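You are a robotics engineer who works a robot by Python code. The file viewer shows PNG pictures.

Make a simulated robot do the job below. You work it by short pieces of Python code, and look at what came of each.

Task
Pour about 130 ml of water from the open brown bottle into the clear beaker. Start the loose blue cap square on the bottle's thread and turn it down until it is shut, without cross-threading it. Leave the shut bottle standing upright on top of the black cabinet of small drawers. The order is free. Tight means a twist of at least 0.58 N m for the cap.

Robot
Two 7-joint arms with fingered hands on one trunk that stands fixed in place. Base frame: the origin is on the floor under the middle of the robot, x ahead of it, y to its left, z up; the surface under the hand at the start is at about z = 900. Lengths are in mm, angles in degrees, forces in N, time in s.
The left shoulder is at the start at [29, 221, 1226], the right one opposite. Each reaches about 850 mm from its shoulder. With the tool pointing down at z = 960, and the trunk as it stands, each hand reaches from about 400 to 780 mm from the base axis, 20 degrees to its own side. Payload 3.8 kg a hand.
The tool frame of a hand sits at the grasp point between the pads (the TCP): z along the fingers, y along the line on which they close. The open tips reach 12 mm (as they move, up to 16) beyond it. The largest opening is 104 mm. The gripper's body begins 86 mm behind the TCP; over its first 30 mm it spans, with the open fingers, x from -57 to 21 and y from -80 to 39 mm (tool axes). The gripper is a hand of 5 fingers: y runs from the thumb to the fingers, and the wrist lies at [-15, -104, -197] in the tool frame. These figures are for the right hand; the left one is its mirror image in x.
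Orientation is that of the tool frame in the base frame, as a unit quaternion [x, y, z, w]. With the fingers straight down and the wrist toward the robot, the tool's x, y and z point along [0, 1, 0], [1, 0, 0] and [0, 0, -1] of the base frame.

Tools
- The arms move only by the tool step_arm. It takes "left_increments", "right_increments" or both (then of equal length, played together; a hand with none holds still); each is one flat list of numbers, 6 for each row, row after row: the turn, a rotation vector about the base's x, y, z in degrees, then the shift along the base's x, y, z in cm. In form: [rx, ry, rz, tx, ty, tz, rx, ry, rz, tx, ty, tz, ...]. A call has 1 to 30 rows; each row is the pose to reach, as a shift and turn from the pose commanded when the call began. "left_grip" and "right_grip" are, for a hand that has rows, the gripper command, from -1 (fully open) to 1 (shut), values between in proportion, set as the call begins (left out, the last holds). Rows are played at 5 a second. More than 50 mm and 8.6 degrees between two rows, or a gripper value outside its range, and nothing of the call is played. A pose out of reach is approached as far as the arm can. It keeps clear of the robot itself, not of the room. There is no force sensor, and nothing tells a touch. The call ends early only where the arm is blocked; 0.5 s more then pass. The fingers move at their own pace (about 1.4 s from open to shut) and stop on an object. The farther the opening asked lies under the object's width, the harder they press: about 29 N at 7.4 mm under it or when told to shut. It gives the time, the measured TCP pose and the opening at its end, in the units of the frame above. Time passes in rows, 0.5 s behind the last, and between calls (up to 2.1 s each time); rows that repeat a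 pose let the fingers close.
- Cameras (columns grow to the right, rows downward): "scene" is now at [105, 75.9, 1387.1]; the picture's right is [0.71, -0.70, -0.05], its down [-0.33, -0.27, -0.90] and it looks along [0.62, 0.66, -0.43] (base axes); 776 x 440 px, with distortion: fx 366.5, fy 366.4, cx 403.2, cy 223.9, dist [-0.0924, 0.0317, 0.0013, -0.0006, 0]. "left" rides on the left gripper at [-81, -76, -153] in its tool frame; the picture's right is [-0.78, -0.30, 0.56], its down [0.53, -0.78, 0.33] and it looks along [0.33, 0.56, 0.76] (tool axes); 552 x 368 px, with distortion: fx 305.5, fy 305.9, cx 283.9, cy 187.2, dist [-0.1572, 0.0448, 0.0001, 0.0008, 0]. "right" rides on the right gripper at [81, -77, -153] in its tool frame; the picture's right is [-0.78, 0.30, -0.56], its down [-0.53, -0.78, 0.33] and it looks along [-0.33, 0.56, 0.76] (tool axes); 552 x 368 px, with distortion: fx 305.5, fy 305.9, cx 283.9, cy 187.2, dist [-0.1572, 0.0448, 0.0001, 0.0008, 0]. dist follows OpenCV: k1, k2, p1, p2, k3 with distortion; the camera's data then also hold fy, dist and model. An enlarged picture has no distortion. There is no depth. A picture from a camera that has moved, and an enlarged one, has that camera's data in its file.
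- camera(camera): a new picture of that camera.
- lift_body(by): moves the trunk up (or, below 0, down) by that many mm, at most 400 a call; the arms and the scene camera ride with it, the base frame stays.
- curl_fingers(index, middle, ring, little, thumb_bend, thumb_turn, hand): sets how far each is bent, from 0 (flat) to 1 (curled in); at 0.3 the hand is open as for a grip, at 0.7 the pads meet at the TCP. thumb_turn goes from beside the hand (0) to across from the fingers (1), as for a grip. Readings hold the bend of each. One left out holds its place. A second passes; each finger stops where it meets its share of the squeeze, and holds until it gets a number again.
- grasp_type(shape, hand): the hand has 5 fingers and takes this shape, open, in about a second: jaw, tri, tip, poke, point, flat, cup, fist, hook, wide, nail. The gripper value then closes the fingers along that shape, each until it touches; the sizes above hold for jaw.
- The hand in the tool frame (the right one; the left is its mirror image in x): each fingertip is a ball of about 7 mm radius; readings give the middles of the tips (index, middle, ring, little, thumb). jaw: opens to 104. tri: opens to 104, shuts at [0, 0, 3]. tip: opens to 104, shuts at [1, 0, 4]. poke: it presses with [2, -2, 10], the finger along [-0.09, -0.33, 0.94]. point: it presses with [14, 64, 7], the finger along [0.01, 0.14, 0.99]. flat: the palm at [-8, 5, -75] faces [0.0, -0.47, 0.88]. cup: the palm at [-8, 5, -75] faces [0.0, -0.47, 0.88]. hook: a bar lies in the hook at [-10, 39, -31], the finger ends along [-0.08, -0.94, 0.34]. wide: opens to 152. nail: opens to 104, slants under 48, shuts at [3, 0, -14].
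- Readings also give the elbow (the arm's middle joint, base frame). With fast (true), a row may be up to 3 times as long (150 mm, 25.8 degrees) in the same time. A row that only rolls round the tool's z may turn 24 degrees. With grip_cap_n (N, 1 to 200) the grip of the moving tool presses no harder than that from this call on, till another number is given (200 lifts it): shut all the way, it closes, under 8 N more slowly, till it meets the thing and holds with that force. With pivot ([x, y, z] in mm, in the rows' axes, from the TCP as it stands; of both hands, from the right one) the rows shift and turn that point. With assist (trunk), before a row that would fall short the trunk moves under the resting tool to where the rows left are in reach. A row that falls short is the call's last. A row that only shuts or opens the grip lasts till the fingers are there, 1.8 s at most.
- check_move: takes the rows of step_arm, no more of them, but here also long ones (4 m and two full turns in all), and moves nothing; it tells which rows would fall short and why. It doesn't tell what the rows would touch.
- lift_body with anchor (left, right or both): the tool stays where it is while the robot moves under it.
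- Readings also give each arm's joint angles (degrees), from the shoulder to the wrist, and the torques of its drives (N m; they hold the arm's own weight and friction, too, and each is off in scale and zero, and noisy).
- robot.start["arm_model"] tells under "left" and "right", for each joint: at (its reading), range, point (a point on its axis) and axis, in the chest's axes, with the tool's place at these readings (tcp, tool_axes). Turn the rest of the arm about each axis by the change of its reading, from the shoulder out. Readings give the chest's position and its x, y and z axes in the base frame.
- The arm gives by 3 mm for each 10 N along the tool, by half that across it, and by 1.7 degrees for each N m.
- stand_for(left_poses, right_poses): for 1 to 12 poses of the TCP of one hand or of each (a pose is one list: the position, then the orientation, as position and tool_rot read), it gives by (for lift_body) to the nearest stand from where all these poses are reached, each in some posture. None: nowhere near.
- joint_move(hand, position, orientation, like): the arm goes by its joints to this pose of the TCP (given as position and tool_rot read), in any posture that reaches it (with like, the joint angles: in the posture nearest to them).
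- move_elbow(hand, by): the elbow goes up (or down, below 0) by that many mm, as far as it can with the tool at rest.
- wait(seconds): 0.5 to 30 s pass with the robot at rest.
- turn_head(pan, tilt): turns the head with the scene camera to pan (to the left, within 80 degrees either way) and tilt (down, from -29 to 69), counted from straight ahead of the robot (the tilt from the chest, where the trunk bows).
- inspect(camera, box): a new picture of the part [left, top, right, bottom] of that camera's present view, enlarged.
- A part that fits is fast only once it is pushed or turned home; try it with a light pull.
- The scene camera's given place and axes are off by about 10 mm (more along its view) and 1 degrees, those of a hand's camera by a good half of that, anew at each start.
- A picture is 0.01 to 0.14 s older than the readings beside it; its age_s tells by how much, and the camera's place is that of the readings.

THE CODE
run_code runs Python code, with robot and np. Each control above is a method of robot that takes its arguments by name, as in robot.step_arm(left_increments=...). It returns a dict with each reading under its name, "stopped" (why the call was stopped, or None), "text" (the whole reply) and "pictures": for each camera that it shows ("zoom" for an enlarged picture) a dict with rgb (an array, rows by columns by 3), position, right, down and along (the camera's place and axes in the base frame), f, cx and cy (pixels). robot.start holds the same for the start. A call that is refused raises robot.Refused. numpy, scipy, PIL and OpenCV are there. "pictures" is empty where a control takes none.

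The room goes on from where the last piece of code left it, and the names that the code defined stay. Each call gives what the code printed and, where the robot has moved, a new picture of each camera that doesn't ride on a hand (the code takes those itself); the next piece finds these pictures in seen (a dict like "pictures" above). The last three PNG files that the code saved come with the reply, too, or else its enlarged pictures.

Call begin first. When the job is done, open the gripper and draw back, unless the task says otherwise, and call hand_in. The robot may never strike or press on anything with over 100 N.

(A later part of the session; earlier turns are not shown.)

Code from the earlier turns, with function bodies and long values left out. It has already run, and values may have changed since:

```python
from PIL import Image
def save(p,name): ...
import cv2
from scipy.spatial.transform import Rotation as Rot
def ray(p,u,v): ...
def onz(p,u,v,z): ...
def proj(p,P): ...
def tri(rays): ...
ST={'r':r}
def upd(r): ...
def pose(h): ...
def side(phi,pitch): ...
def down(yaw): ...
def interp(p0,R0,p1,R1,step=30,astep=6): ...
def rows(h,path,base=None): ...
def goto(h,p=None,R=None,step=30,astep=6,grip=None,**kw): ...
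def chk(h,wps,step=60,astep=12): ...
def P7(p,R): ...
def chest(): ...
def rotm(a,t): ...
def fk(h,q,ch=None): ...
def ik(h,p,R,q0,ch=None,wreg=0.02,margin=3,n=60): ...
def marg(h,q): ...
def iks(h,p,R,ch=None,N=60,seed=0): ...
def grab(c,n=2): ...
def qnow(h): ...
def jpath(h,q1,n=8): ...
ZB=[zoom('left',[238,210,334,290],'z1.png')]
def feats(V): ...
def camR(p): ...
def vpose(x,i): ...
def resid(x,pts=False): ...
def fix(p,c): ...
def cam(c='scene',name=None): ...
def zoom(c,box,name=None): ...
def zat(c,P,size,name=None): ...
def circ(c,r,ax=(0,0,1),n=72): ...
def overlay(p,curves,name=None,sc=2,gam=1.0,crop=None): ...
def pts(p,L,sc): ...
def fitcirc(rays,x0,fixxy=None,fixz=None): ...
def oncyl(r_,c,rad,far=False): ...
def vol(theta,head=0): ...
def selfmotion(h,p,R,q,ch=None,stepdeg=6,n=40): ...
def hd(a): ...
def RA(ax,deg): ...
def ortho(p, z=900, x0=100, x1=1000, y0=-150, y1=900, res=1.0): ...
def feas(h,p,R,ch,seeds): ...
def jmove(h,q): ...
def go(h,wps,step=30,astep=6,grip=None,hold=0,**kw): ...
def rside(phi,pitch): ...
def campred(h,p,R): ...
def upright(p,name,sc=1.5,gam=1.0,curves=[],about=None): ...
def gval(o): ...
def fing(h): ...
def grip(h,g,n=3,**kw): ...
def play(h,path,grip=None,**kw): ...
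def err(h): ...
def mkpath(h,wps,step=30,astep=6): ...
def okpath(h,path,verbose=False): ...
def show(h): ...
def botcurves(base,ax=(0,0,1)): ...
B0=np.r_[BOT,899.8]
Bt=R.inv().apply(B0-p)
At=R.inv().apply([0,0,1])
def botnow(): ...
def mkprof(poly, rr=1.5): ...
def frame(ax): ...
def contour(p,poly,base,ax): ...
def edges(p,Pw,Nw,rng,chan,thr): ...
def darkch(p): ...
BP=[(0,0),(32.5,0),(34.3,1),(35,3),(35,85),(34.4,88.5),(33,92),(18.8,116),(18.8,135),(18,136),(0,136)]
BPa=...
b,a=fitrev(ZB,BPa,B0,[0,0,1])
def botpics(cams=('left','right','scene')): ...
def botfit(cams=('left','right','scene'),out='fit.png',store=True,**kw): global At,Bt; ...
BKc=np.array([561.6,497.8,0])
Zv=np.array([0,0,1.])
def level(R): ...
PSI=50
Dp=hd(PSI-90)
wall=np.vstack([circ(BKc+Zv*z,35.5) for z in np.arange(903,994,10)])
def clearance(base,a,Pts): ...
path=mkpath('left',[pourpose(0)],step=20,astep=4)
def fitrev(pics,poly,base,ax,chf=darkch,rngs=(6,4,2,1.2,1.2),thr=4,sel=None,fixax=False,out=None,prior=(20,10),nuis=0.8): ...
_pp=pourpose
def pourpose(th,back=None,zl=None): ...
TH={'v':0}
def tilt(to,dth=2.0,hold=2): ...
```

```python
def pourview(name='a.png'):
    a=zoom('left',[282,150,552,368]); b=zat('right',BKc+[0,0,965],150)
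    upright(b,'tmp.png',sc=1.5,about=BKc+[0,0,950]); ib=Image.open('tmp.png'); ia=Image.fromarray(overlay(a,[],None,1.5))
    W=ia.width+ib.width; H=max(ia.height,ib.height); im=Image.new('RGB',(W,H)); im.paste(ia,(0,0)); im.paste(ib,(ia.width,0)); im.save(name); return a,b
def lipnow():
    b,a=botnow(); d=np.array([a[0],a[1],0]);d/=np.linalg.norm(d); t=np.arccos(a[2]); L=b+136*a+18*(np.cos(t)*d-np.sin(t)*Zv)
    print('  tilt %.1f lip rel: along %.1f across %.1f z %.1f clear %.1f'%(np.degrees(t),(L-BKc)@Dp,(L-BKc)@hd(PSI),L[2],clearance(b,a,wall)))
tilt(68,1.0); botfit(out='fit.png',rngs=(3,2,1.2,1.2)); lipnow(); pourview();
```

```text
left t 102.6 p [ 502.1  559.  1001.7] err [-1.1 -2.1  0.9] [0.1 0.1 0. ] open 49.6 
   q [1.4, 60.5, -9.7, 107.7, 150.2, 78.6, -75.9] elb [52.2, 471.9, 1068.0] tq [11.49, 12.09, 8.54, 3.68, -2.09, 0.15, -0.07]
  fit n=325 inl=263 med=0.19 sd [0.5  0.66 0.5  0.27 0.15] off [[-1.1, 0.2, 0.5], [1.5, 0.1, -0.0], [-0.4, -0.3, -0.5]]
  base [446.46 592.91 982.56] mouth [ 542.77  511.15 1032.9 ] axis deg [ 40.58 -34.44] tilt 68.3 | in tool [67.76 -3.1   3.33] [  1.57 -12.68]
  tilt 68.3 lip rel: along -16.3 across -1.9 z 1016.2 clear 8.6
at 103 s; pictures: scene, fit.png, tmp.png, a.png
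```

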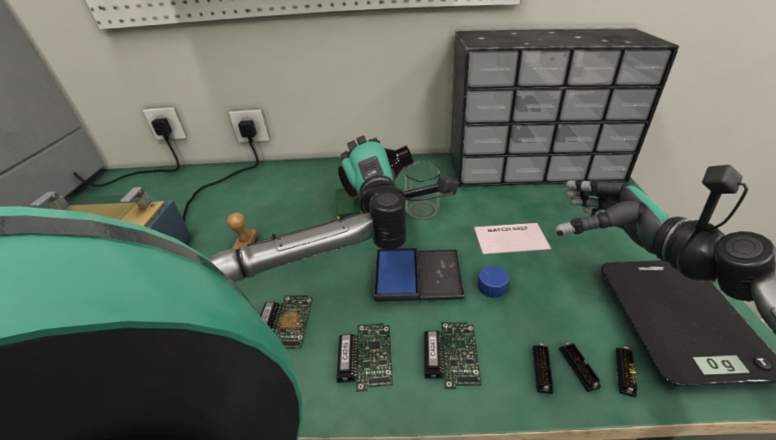

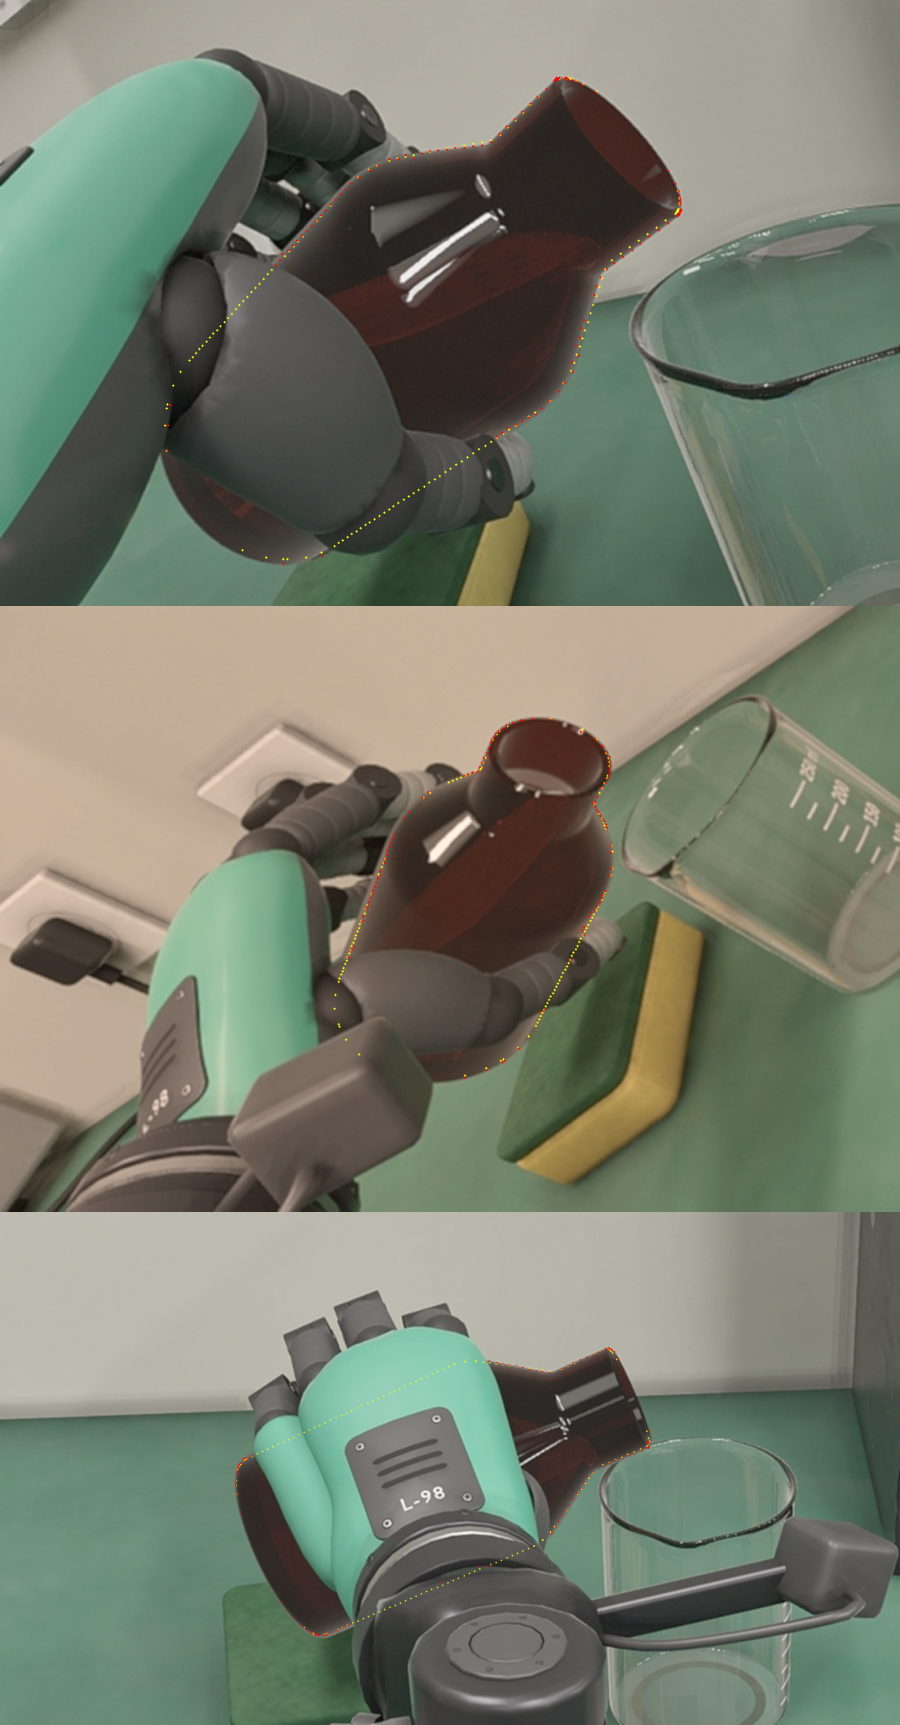

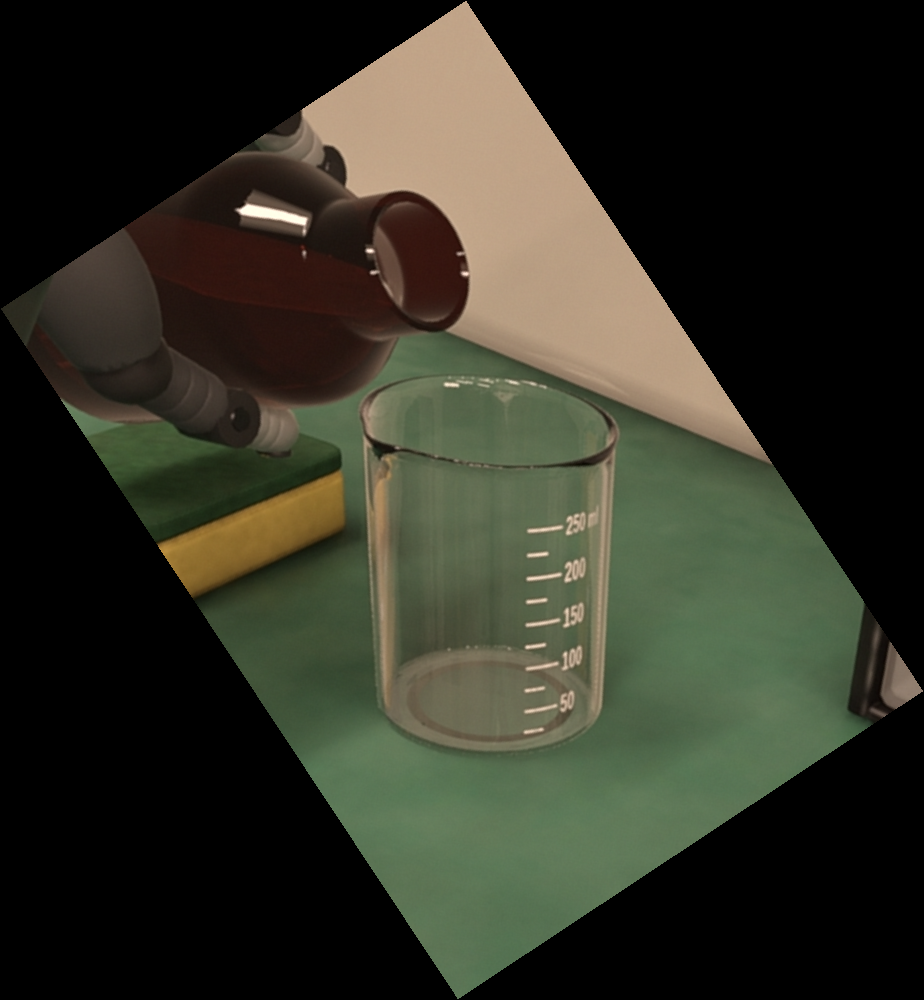

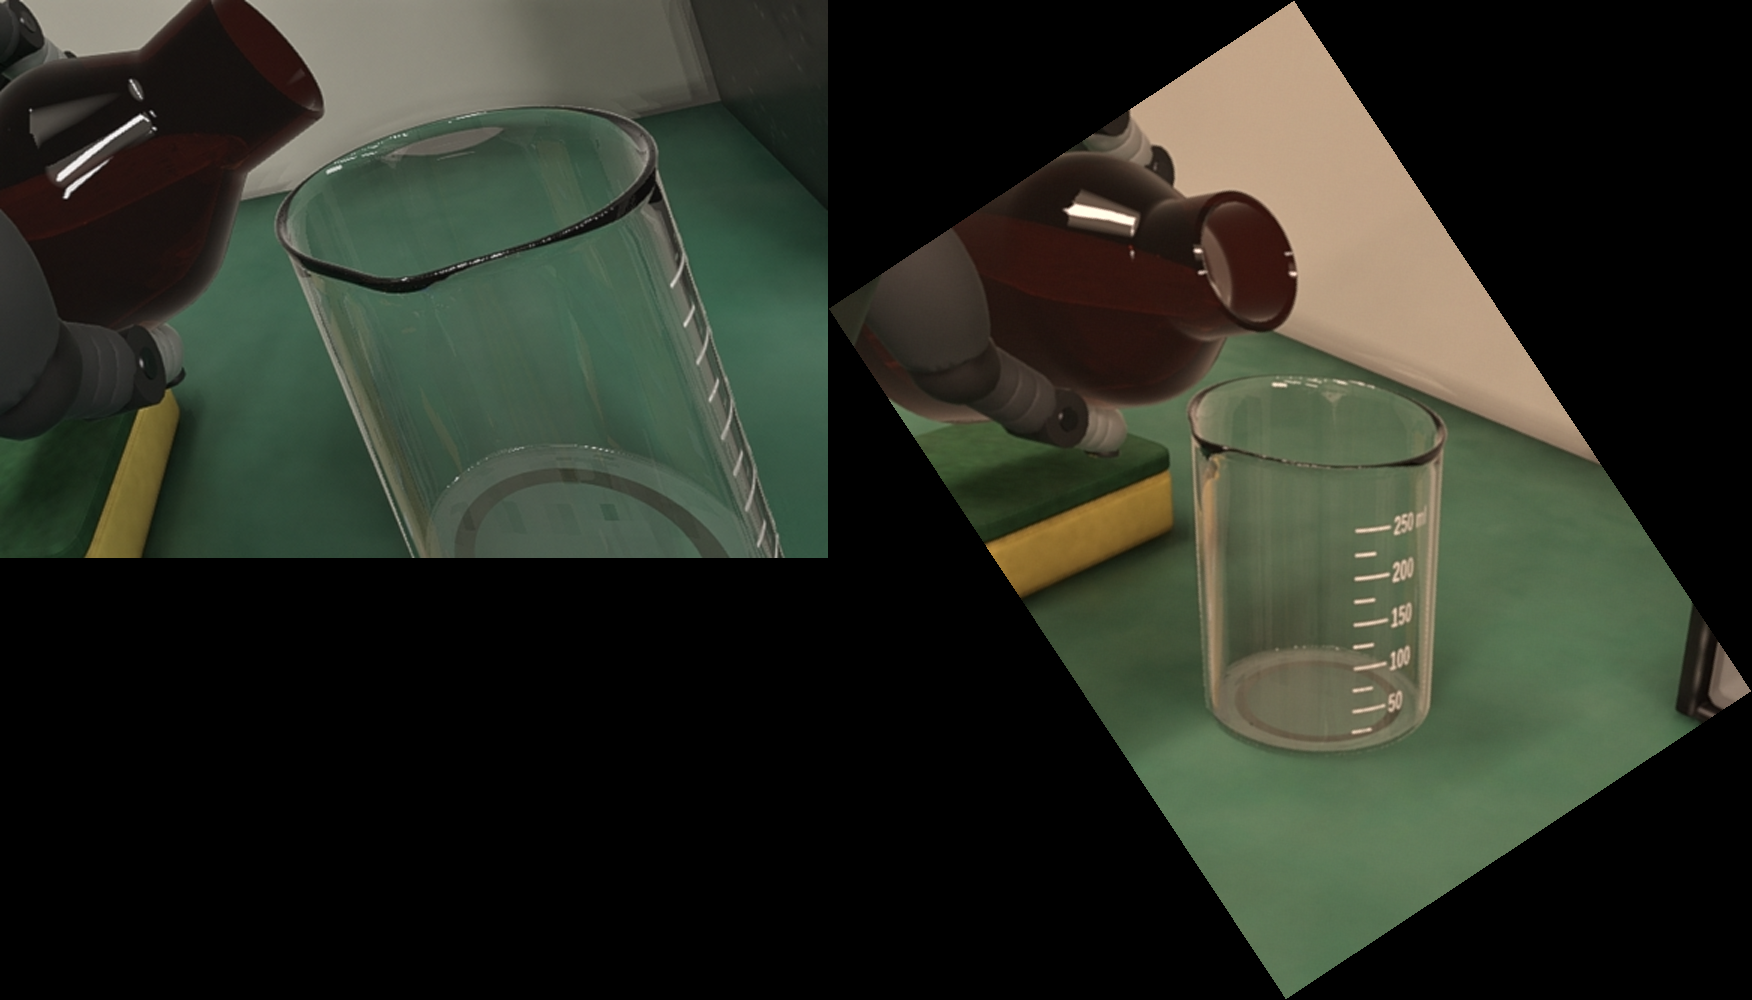

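```python
def pourview(name='a.png'):
    a=zoom('left',[282,150,552,368]); b=zat('right',BKc+[0,0,965],150)
    im=overlay(b,[],None,1.5); ab=BKc+[0,0,950]; uv=proj(b,[ab,ab+[0,0,10]]); dv=uv[1]-uv[0]
    ib=Image.fromarray(im).rotate(np.degrees(np.arctan2(dv[0],-dv[1])),Image.BICUBIC,expand=True); ib=ib.crop((200,150,750,830)); ia=Image.fromarray(overlay(a,[],None,1.5))
    W=ia.width+ib.width; H=max(ia.height,ib.height); im=Image.new('RGB',(W,H)); im.paste(ia,(0,0)); im.paste(ib,(ia.width,0)); im.save(name); return a,b
tilt(78,1.0,hold=1); lipnow(); pourview('a.png'); t1=ST['r']['time_s']
tilt(72,2.0,hold=2); pourview('b.png');
```

```text
left t 105.4 p [ 500.8  558.2 1009.9] err [-1.7 -2.4  0. ] [-0.3  0.1 -0.2] open 49.6 
   q [4.3, 62.1, -12.5, 107.9, 150.9, 80.6, -85.2] elb [57.4, 475.9, 1075.7] tq [11.95, 12.92, 8.65, 3.57, -2.11, 0.21, -0.04]
  tilt 77.9 lip rel: along -15.4 across -3.1 z 1012.8 clear 10.5
left t 107.8 p [ 501.5  559.2 1005. ] err [-1.3 -1.2  0. ] [-0.2  0.1 -0.3] open 49.7 
   q [2.9, 61.6, -11.2, 107.9, 151.2, 79.8, -79.4] elb [55.2, 474.6, 1076.0] tq [11.64, 12.01, 8.64, 3.68, -2.06, 0.19, -0.14]
at 108 s; pictures: scene, a.png, b.png
```

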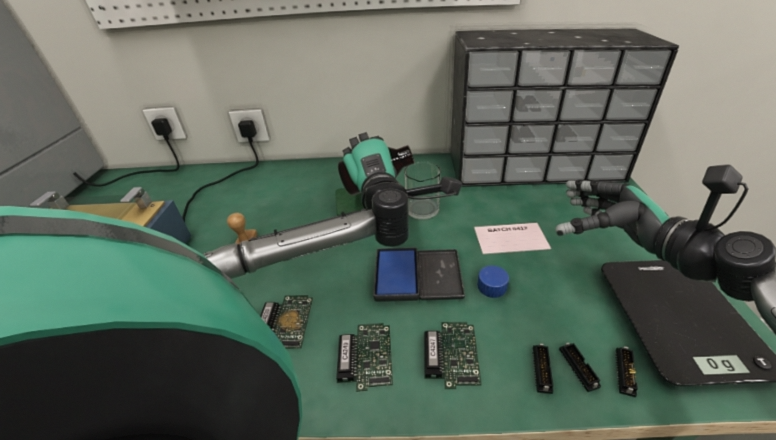

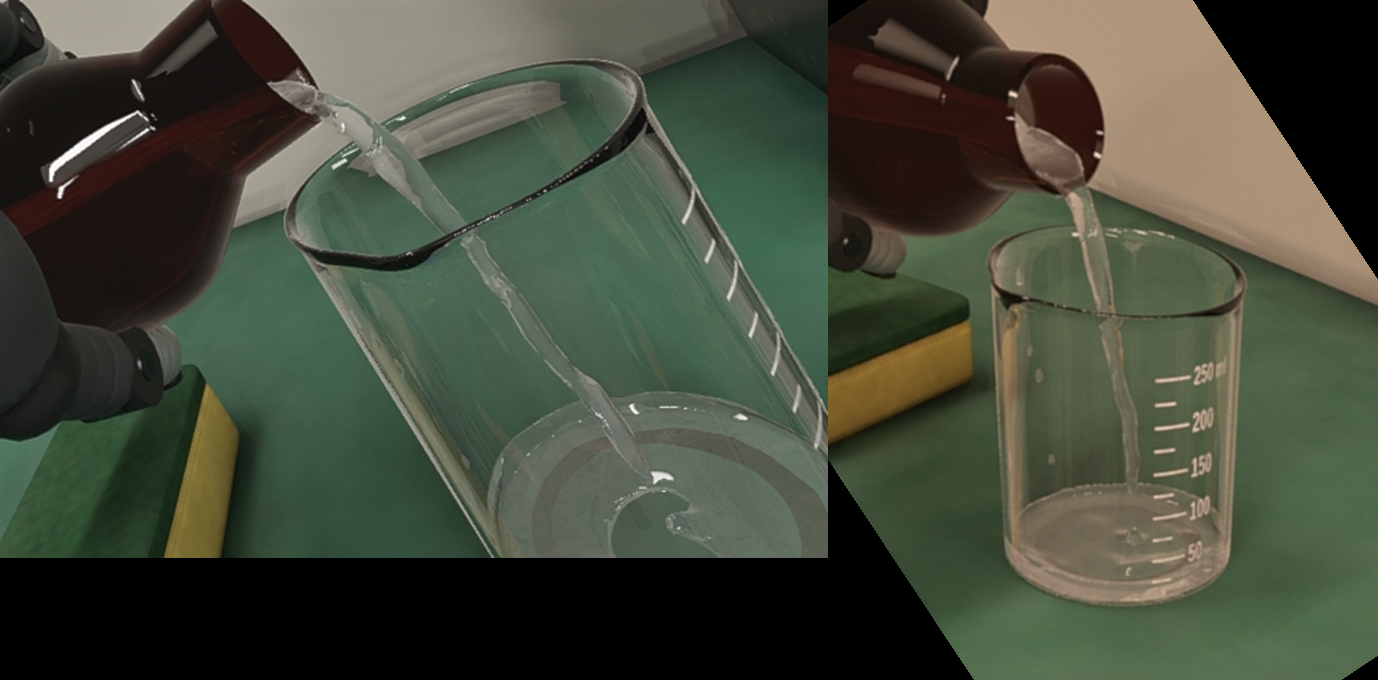

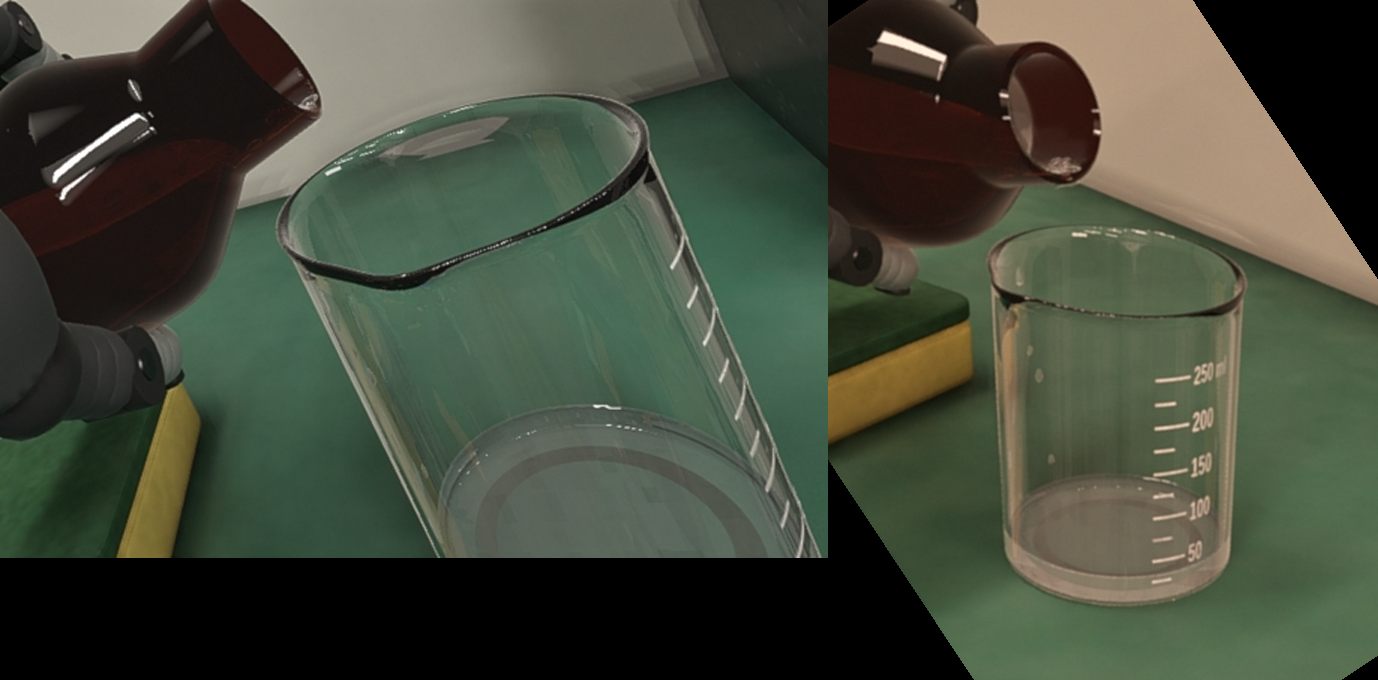

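```python
def pourpose(th,back=None,zl=None):
    if back is None: back=np.interp(th,[0,30,50,62,68,74,90],[80,55,34,20,16,13,12])
    if zl is None: zl=np.interp(th,[0,30,50,62,68,76,90],[1115,1075,1044,1024,1017,1013,1009])
    p,R=_pp(th,back,zl); return p+2*hd(PSI),R
def burst(ths,hold,backto,name=None):
    path=[pourpose(t) for t in ths]; path+=[path[-1]]*hold
    if not okpath('left',path): raise RuntimeError('reach')
    play('left',path); TH['v']=ths[-1]; lipnow()
    if name: pourview(name)
    tilt(backto,2.5,hold=3)
def levelview(name):
    b=zat('right',BKc+[0,0,938],75); im=overlay(b,[],None,2); ab=BKc+[0,0,938]; uv=proj(b,[ab,ab+[0,0,10]]); dv=uv[1]-uv[0]
    Image.fromarray(im).rotate(np.degrees(np.arctan2(dv[0],-dv[1])),Image.BICUBIC,expand=True).save(name); return b
burst([74,76,78,79.5,81,82,83,84,84.5],2,77,'a.png')
upd(robot.wait(seconds=1.5)); levelview('b.png'); botfit(out=None,store=False,rngs=(3,2,1.2,1.2));
```

```text
tilt 84.1 lip rel: along -12.8 across 1.8 z 1010.9 clear 10.5
left t 113.1 p [ 505.9  558.8 1008.3] err [-0.  -1.6 -0.5] [ 0.1  0.1 -0.1] open 49.0 
   q [5.5, 61.6, -13.4, 107.2, 150.2, 80.4, -84.4] elb [63.8, 474.8, 1073.0] tq [11.88, 11.39, 8.68, 3.36, -1.97, 0.12, -0.14]
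  fit n=347 inl=282 med=0.17 sd [0.5  0.65 0.49 0.29 0.15] off [[-0.8, -0.3, -0.0], [1.0, 0.1, 0.4], [-0.3, 0.2, -0.4]]
  base [448.71 590.46 996.89] mouth [ 550.27  507.87 1033.78] axis deg [ 42.79 -34.79] tilt 74.3 | in tool [65.96 -6.82  2.54] [  4.4  -13.47]
at 115 s; pictures: scene, a.png, b.png
```

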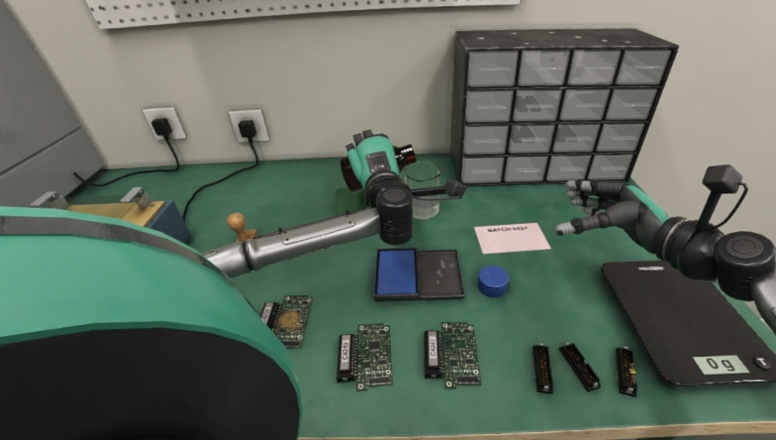

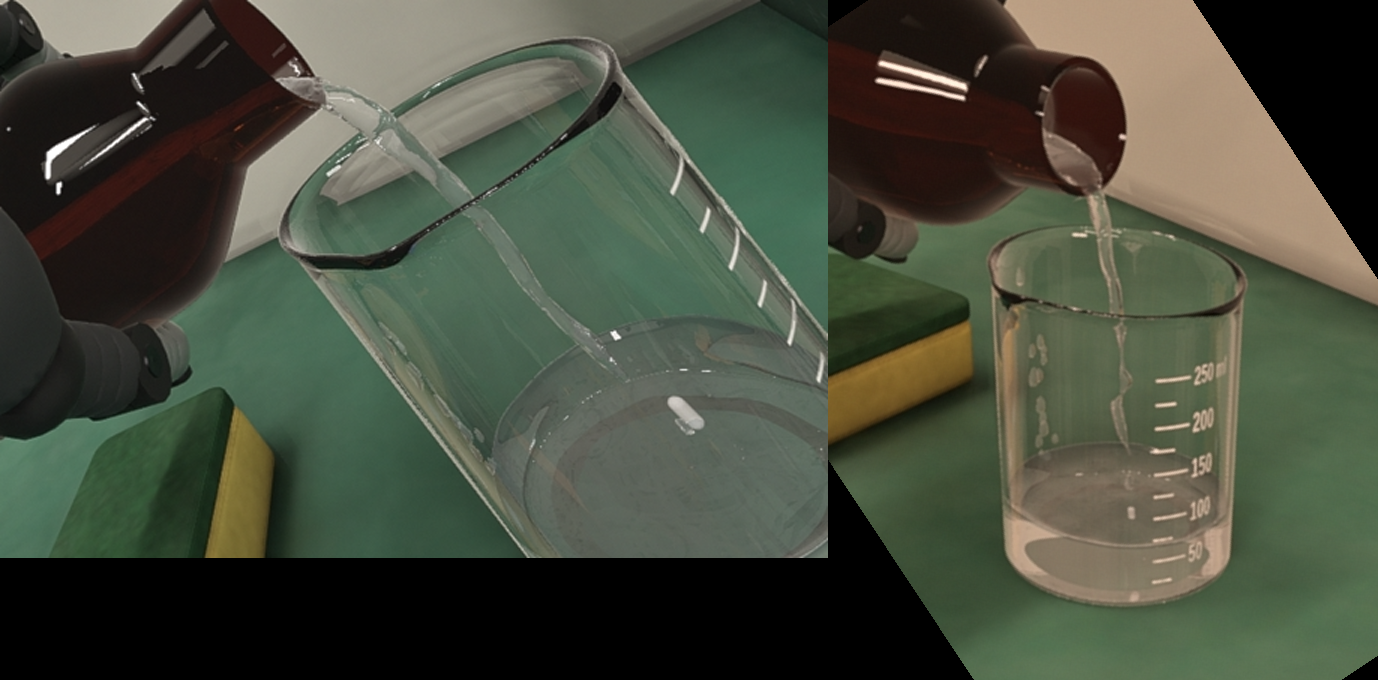

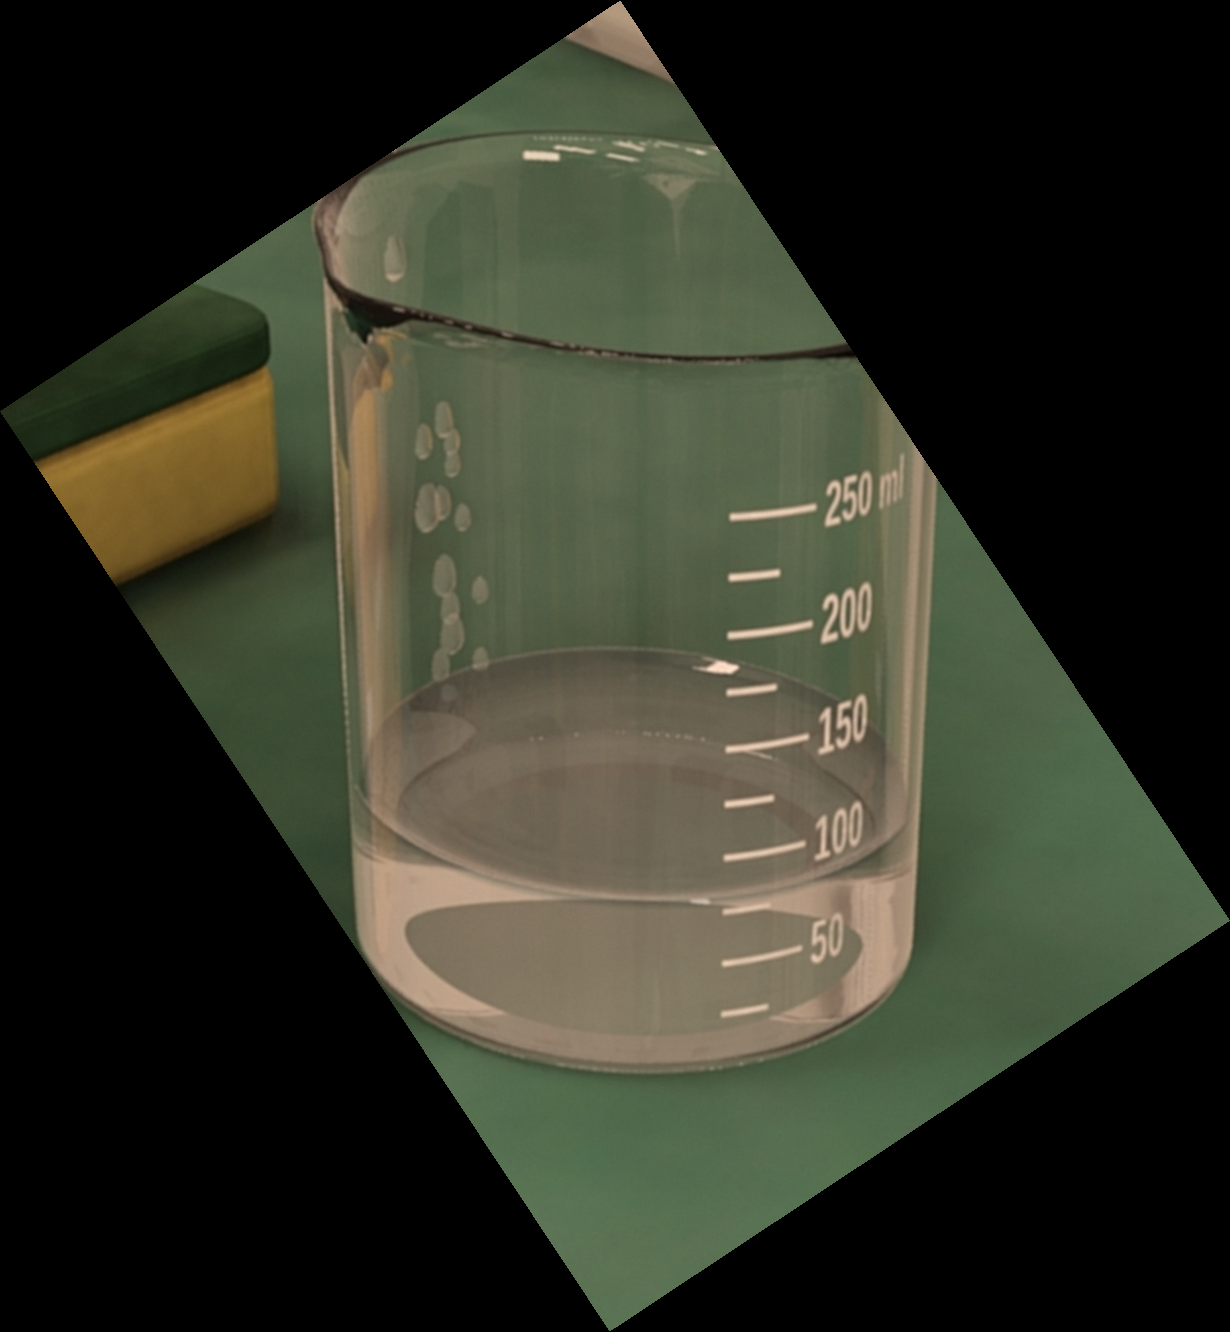

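```python
fing('left'); botfit(out=None,rngs=(3,2,1.2,1.2)); lipnow(); TH['v']=74.3
go('left',[pourpose(75)],step=1.5,astep=0.7); 
burst([77,79,81,82.5,84,85,86,86.5],2,80,'a.png')
upd(robot.wait(seconds=1.5)); levelview('b.png'); botfit(out=None,store=False,rngs=(3,2,1.2,1.2)); fing('left')
```

```text
open 49.0 bend [0.52, 0.51, 0.5, 0.52, 0.54, 0.98] tips [[-4.9, 30.8, 3.5], [10.8, 31.4, 3.9], [28.7, 33.9, 0.0], [43.3, 32.8, -12.3], [-3.9, -38.8, 3.4]]
  fit n=349 inl=282 med=0.19 sd [0.5  0.65 0.49 0.29 0.15] off [[-0.8, -0.3, -0.0], [1.1, 0.1, 0.4], [-0.3, 0.1, -0.4]]
  base [448.67 590.35 997.  ] mouth [ 550.24  507.73 1033.79] axis deg [ 42.79 -34.81] tilt 74.3 | in tool [65.93 -6.8   2.39] [  4.36 -13.46]
  tilt 74.3 lip rel: along -10.2 across 0.4 z 1016.5 clear 7.4
left t 115.8 p [ 505.5  560.1 1005.7] err [-0.1 -2.5 -0.5] [-0.3 -0.2 -0.1] open 49.0 
   q [4.1, 62.5, -12.8, 107.2, 150.4, 79.1, -83.5] elb [60.1, 476.5, 1077.8] tq [11.09, 12.75, 8.97, 3.69, -1.94, 0.25, -0.04]
  tilt 86.3 lip rel: along -12.0 across 1.3 z 1010.2 clear 10.5
left t 120.5 p [ 504.7  562.  1011.3] err [-0.9 -0.6  0.4] [-0.3  0.   0.1] open 48.8 
   q [6.2, 63.8, -15.4, 107.0, 151.0, 80.2, -87.9] elb [64.9, 479.4, 1084.9] tq [11.68, 12.53, 8.77, 3.24, -1.87, 0.19, -0.13]
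  fit n=345 inl=281 med=0.16 sd [0.5  0.62 0.49 0.27 0.14] off [[-1.1, 0.0, -0.1], [1.3, 0.2, 0.3], [-0.2, -0.2, -0.2]]
  base [ 447.84  594.91 1005.15] mouth [ 550.41  509.01 1029.58] axis deg [ 43.21 -36.19] tilt 79.7 | in tool [65.56 -7.59  3.35] [  4.48 -13.59]
  open 48.8 bend [0.52, 0.51, 0.5, 0.52, 0.54, 0.98] tips [[-4.9, 30.8, 3.5], [10.8, 31.4, 3.9], [28.7, 33.9, 0.0], [43.3, 32.8, -12.3], [-3.9, -38.8, 3.4]]
at 122 s; pictures: scene, a.png, b.png
```

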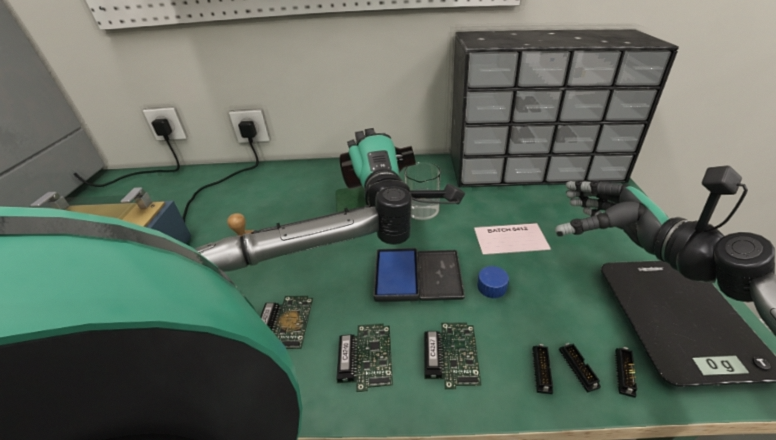

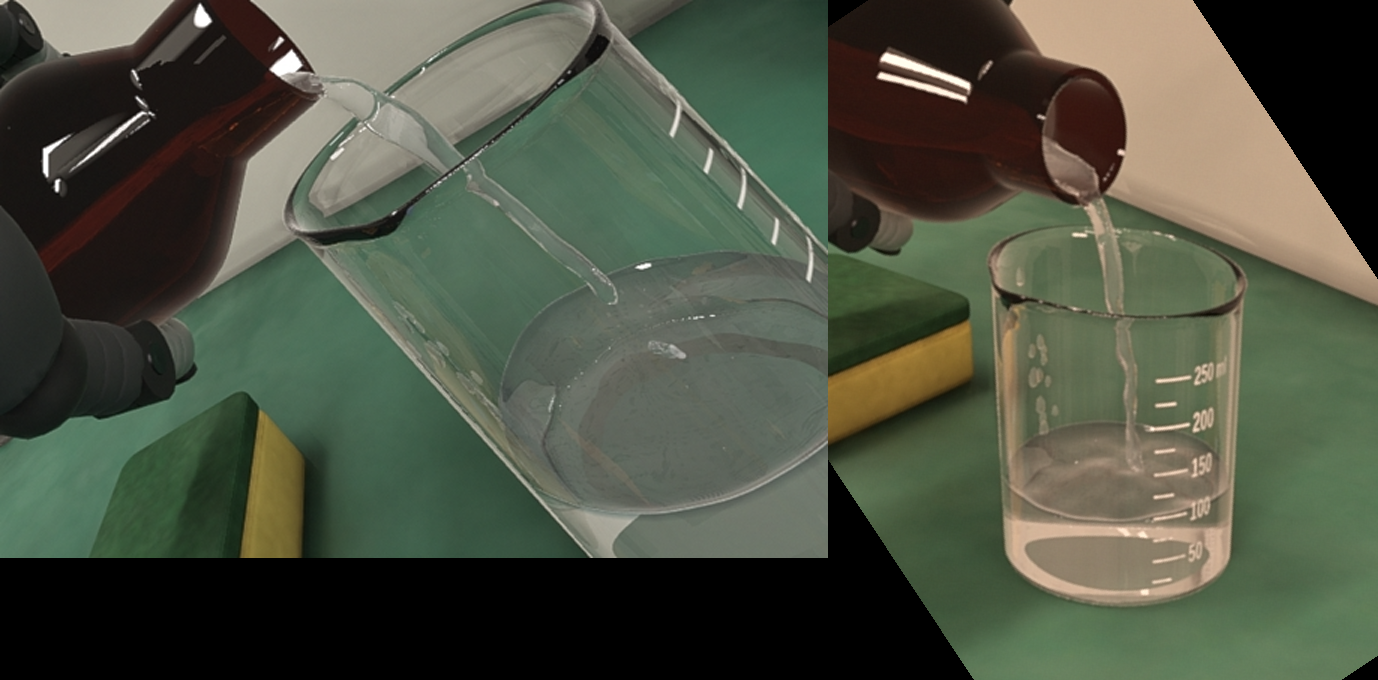

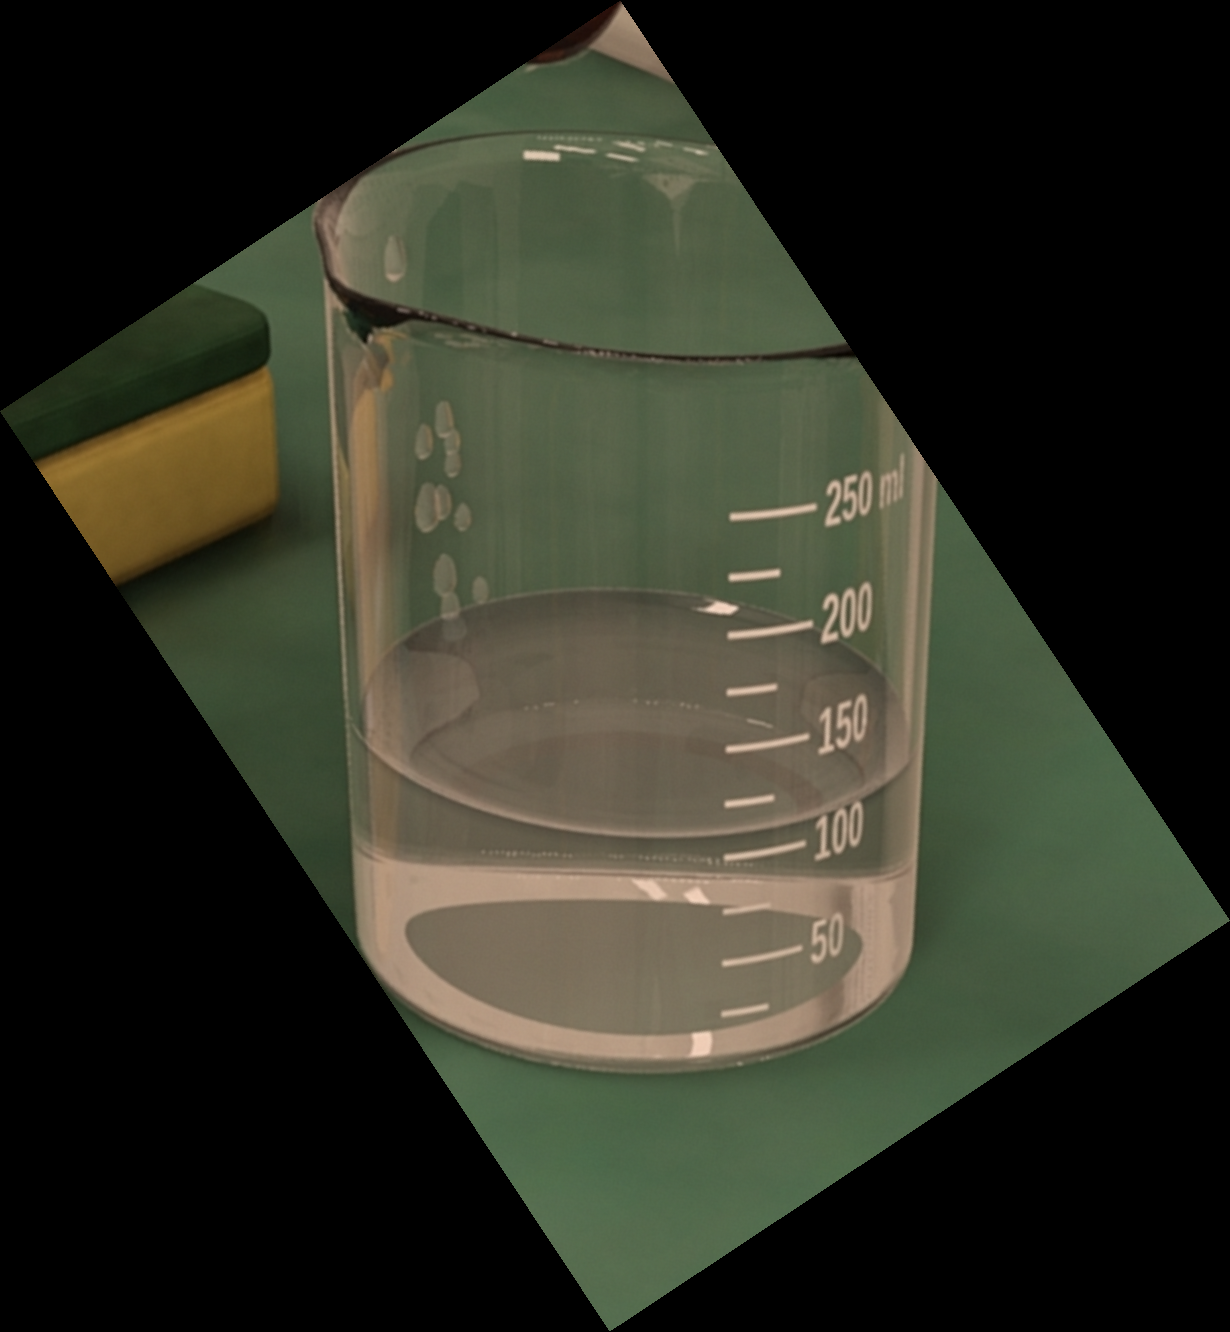

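```python
def unrot(b,L,sc=2):
    H,W=b['rgb'].shape[:2]; ab=BKc+[0,0,938]; uv=proj(b,[ab,ab+[0,0,10]]); dv=uv[1]-uv[0]; ang=np.arctan2(dv[0],-dv[1])
    Wr,Hr=Image.new('L',(W*sc,H*sc)).rotate(np.degrees(ang),expand=True).size; out=[]
    for u,v in L:
        x,y=u+.5-Wr/2,v+.5-Hr/2; out.append((np.cos(ang)*x-np.sin(ang)*y+W*sc/2-.5,np.sin(ang)*x+np.cos(ang)*y+H*sc/2-.5))
    return pts(b,out,sc)
LB=levelview('tmp.png')
c,e=fitcirc(unrot(LB,[(610,588),(470,608),(780,622),(650,837),(500,815),(800,822),(400,775),(880,787)]),[561,498,933,33]); print(c,e)
cb,e2=fitcirc(unrot(LB,[(610,647),(470,667),(780,680),(650,902),(500,880),(800,887)]),[561,498,925,33],fixxy=c[:2]); print(cb,e2)
for rad in (c[3],c[3]+1.5):
    zs_=[oncyl(r_,c[:2],rad)[2] for r_ in unrot(LB,[(735,1013),(735,963),(735,911),(735,857),(735,803),(735,749),(735,692),(735,635),(735,577),(735,517)])]
    k=np.polyfit(zs_,np.arange(25,251,25),1); print(np.round(zs_,1),k,'level',np.polyval(k,c[2]),np.polyval(k,cb[2]))
```

```text
[ 558.69   77.13 1153.99    0.08] [ 0. -0. -0. -0. -0.  0.  0.  0.]
[ 558.69   77.13 1154.55    1.07] [-0. -0. -0.  0.  0.  0.]
[1153.9 1153.9 1154.  1154.  1154.  1154.  1154.  1154.1 1154.1 1154.1] [    1324.37 -1528200.34] level 110.53696786775254 852.7141347732395
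[1154.9 1154.9 1154.9 1154.8 1154.8 1154.8 1154.8 1154.8 1154.8 1154.8] [  -2544.36 2938443.77] level 2280.9674468757585 855.1103019802831
at 122 s; pictures: tmp.png
```

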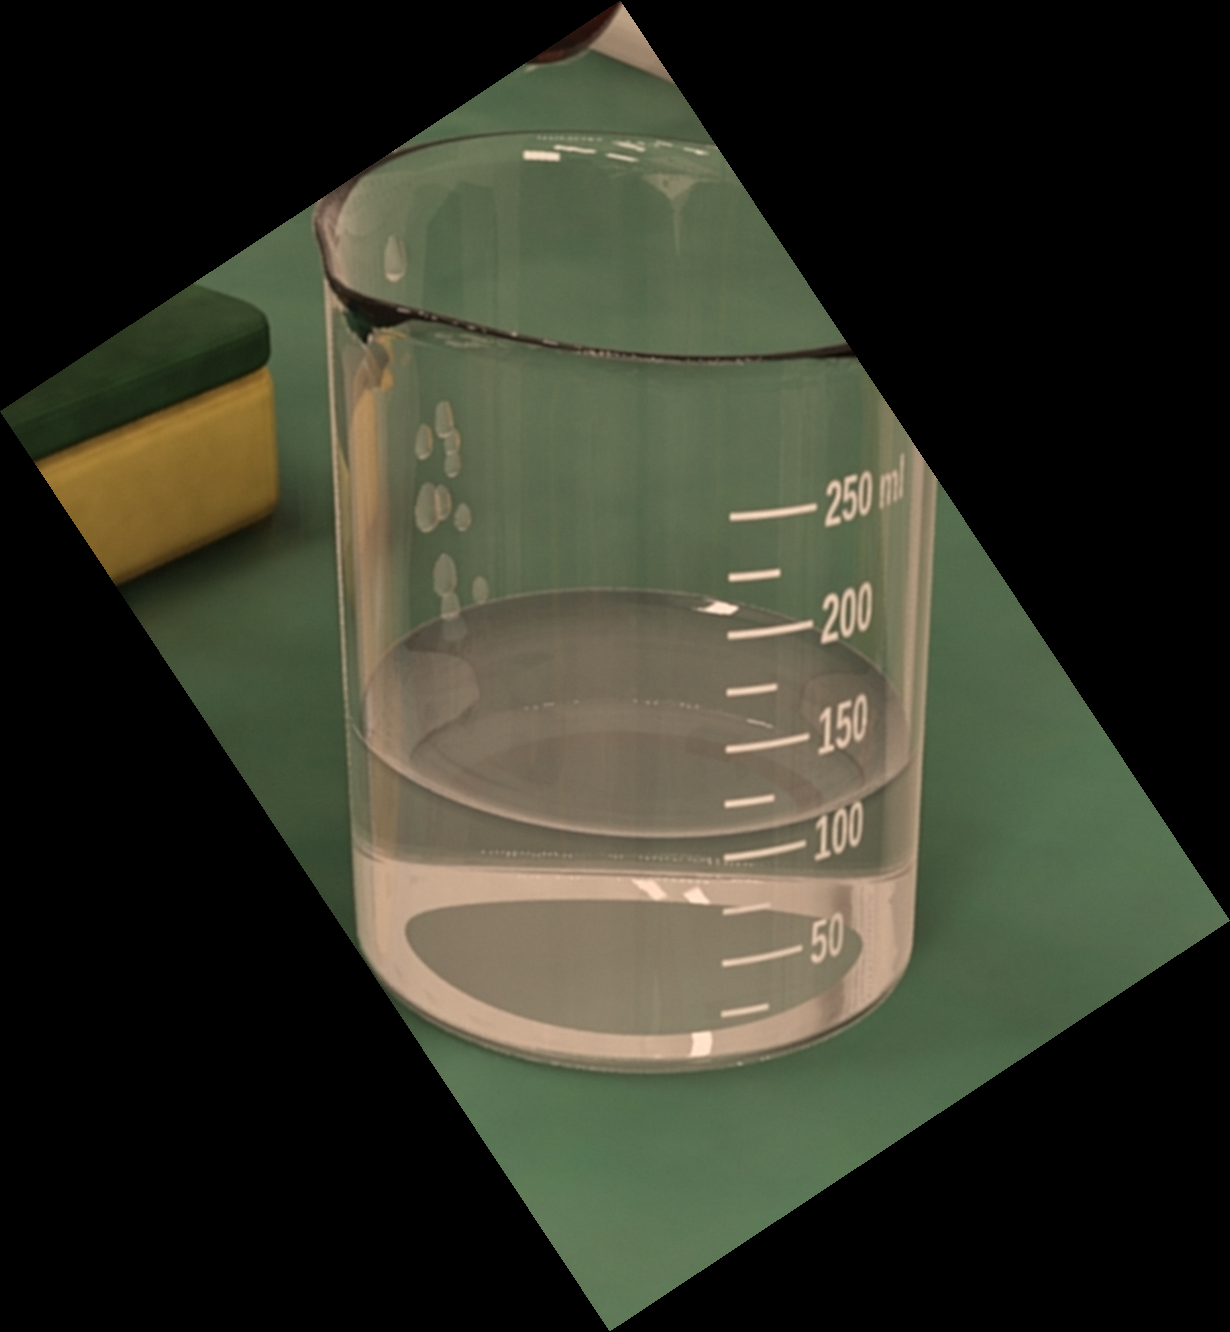

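```python
c,e=fitcirc(unrot(LB,[(610,588),(470,608),(780,622),(650,837),(500,815),(800,822),(400,775),(880,787)]),[561,498,933,33],fixxy=BKc[:2]); print(c,e)
cb,e2=fitcirc(unrot(LB,[(610,647),(470,667),(780,680),(650,902),(500,880),(800,887)]),[561,498,925,33],fixxy=BKc[:2]); print(cb,e2)
for rad in (c[3],c[3]+1.5):
    zs_=[oncyl(r_,c[:2],rad)[2] for r_ in unrot(LB,[(735,1013),(735,963),(735,911),(735,857),(735,803),(735,749),(735,692),(735,635),(735,577),(735,517)])]
    k=np.polyfit(zs_,np.arange(25,251,25),1); print(np.round(zs_,1),k,'level',np.polyval(k,c[2]),np.polyval(k,cb[2]),'zero at',-k[1]/k[0])
```

```text
[561.6  497.8  933.18  33.2 ] [ 0.4 -0.3 -0.3 -0.3 -0.6  0.3 -0.3  0.9]
[561.6  497.8  924.44  33.31] [ 0.4 -0.2 -0.3 -0.1 -0.5  0.7]
[907.5 914.9 922.3 930.  937.4 944.7 952.3 959.7 967.1 974.6] [    3.35 -3014.89] level 111.07205633327612 81.79302117648649 zero at 900.0242600995538
[908.6 915.9 923.3 930.9 938.3 945.6 953.2 960.5 967.9 975.4] [    3.36 -3031.47] level 107.98901707630648 78.58349485422968 zero at 901.0832990987088
at 122 s; pictures: none, as the robot has not moved
```

```python
burst([81,82.5,84,85.5,86.7,87.6,88.3],2,81,'a.png')
upd(robot.wait(seconds=1.5)); LB=levelview('b.png'); botfit(out=None,store=False,rngs=(3,2,1.2,1.2)); fing('left')
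```

```text
tilt 88.2 lip rel: along -11.7 across -0.1 z 1009.6 clear 10.8
left t 126.3 p [ 505.7  561.6 1013.1] err [ 0.1 -1.   1.3] [-0.1  0.1 -0.1] open 48.8 
   q [6.4, 63.7, -15.5, 107.0, 150.7, 80.3, -89.1] elb [64.6, 482.3, 1083.6] tq [11.86, 11.62, 8.64, 2.98, -1.85, 0.21, -0.13]
  fit n=349 inl=283 med=0.18 sd [0.5  0.63 0.5  0.28 0.14] off [[-0.7, -0.4, -0.2], [1.2, 0.1, 0.3], [-0.5, 0.2, -0.2]]
  base [ 447.55  593.65 1007.36] mouth [ 550.51  507.52 1029.19] axis deg [ 43.38 -36.29] tilt 80.8 | in tool [66.03 -9.25  2.62] [  4.67 -13.52]
  open 48.8 bend [0.52, 0.51, 0.5, 0.52, 0.54, 0.98] tips [[-4.9, 30.8, 3.5], [10.8, 31.4, 3.9], [28.7, 33.9, 0.0], [43.3, 32.8, -12.3], [-3.9, -38.8, 3.4]]
at 128 s; pictures: scene, a.png, b.png
```

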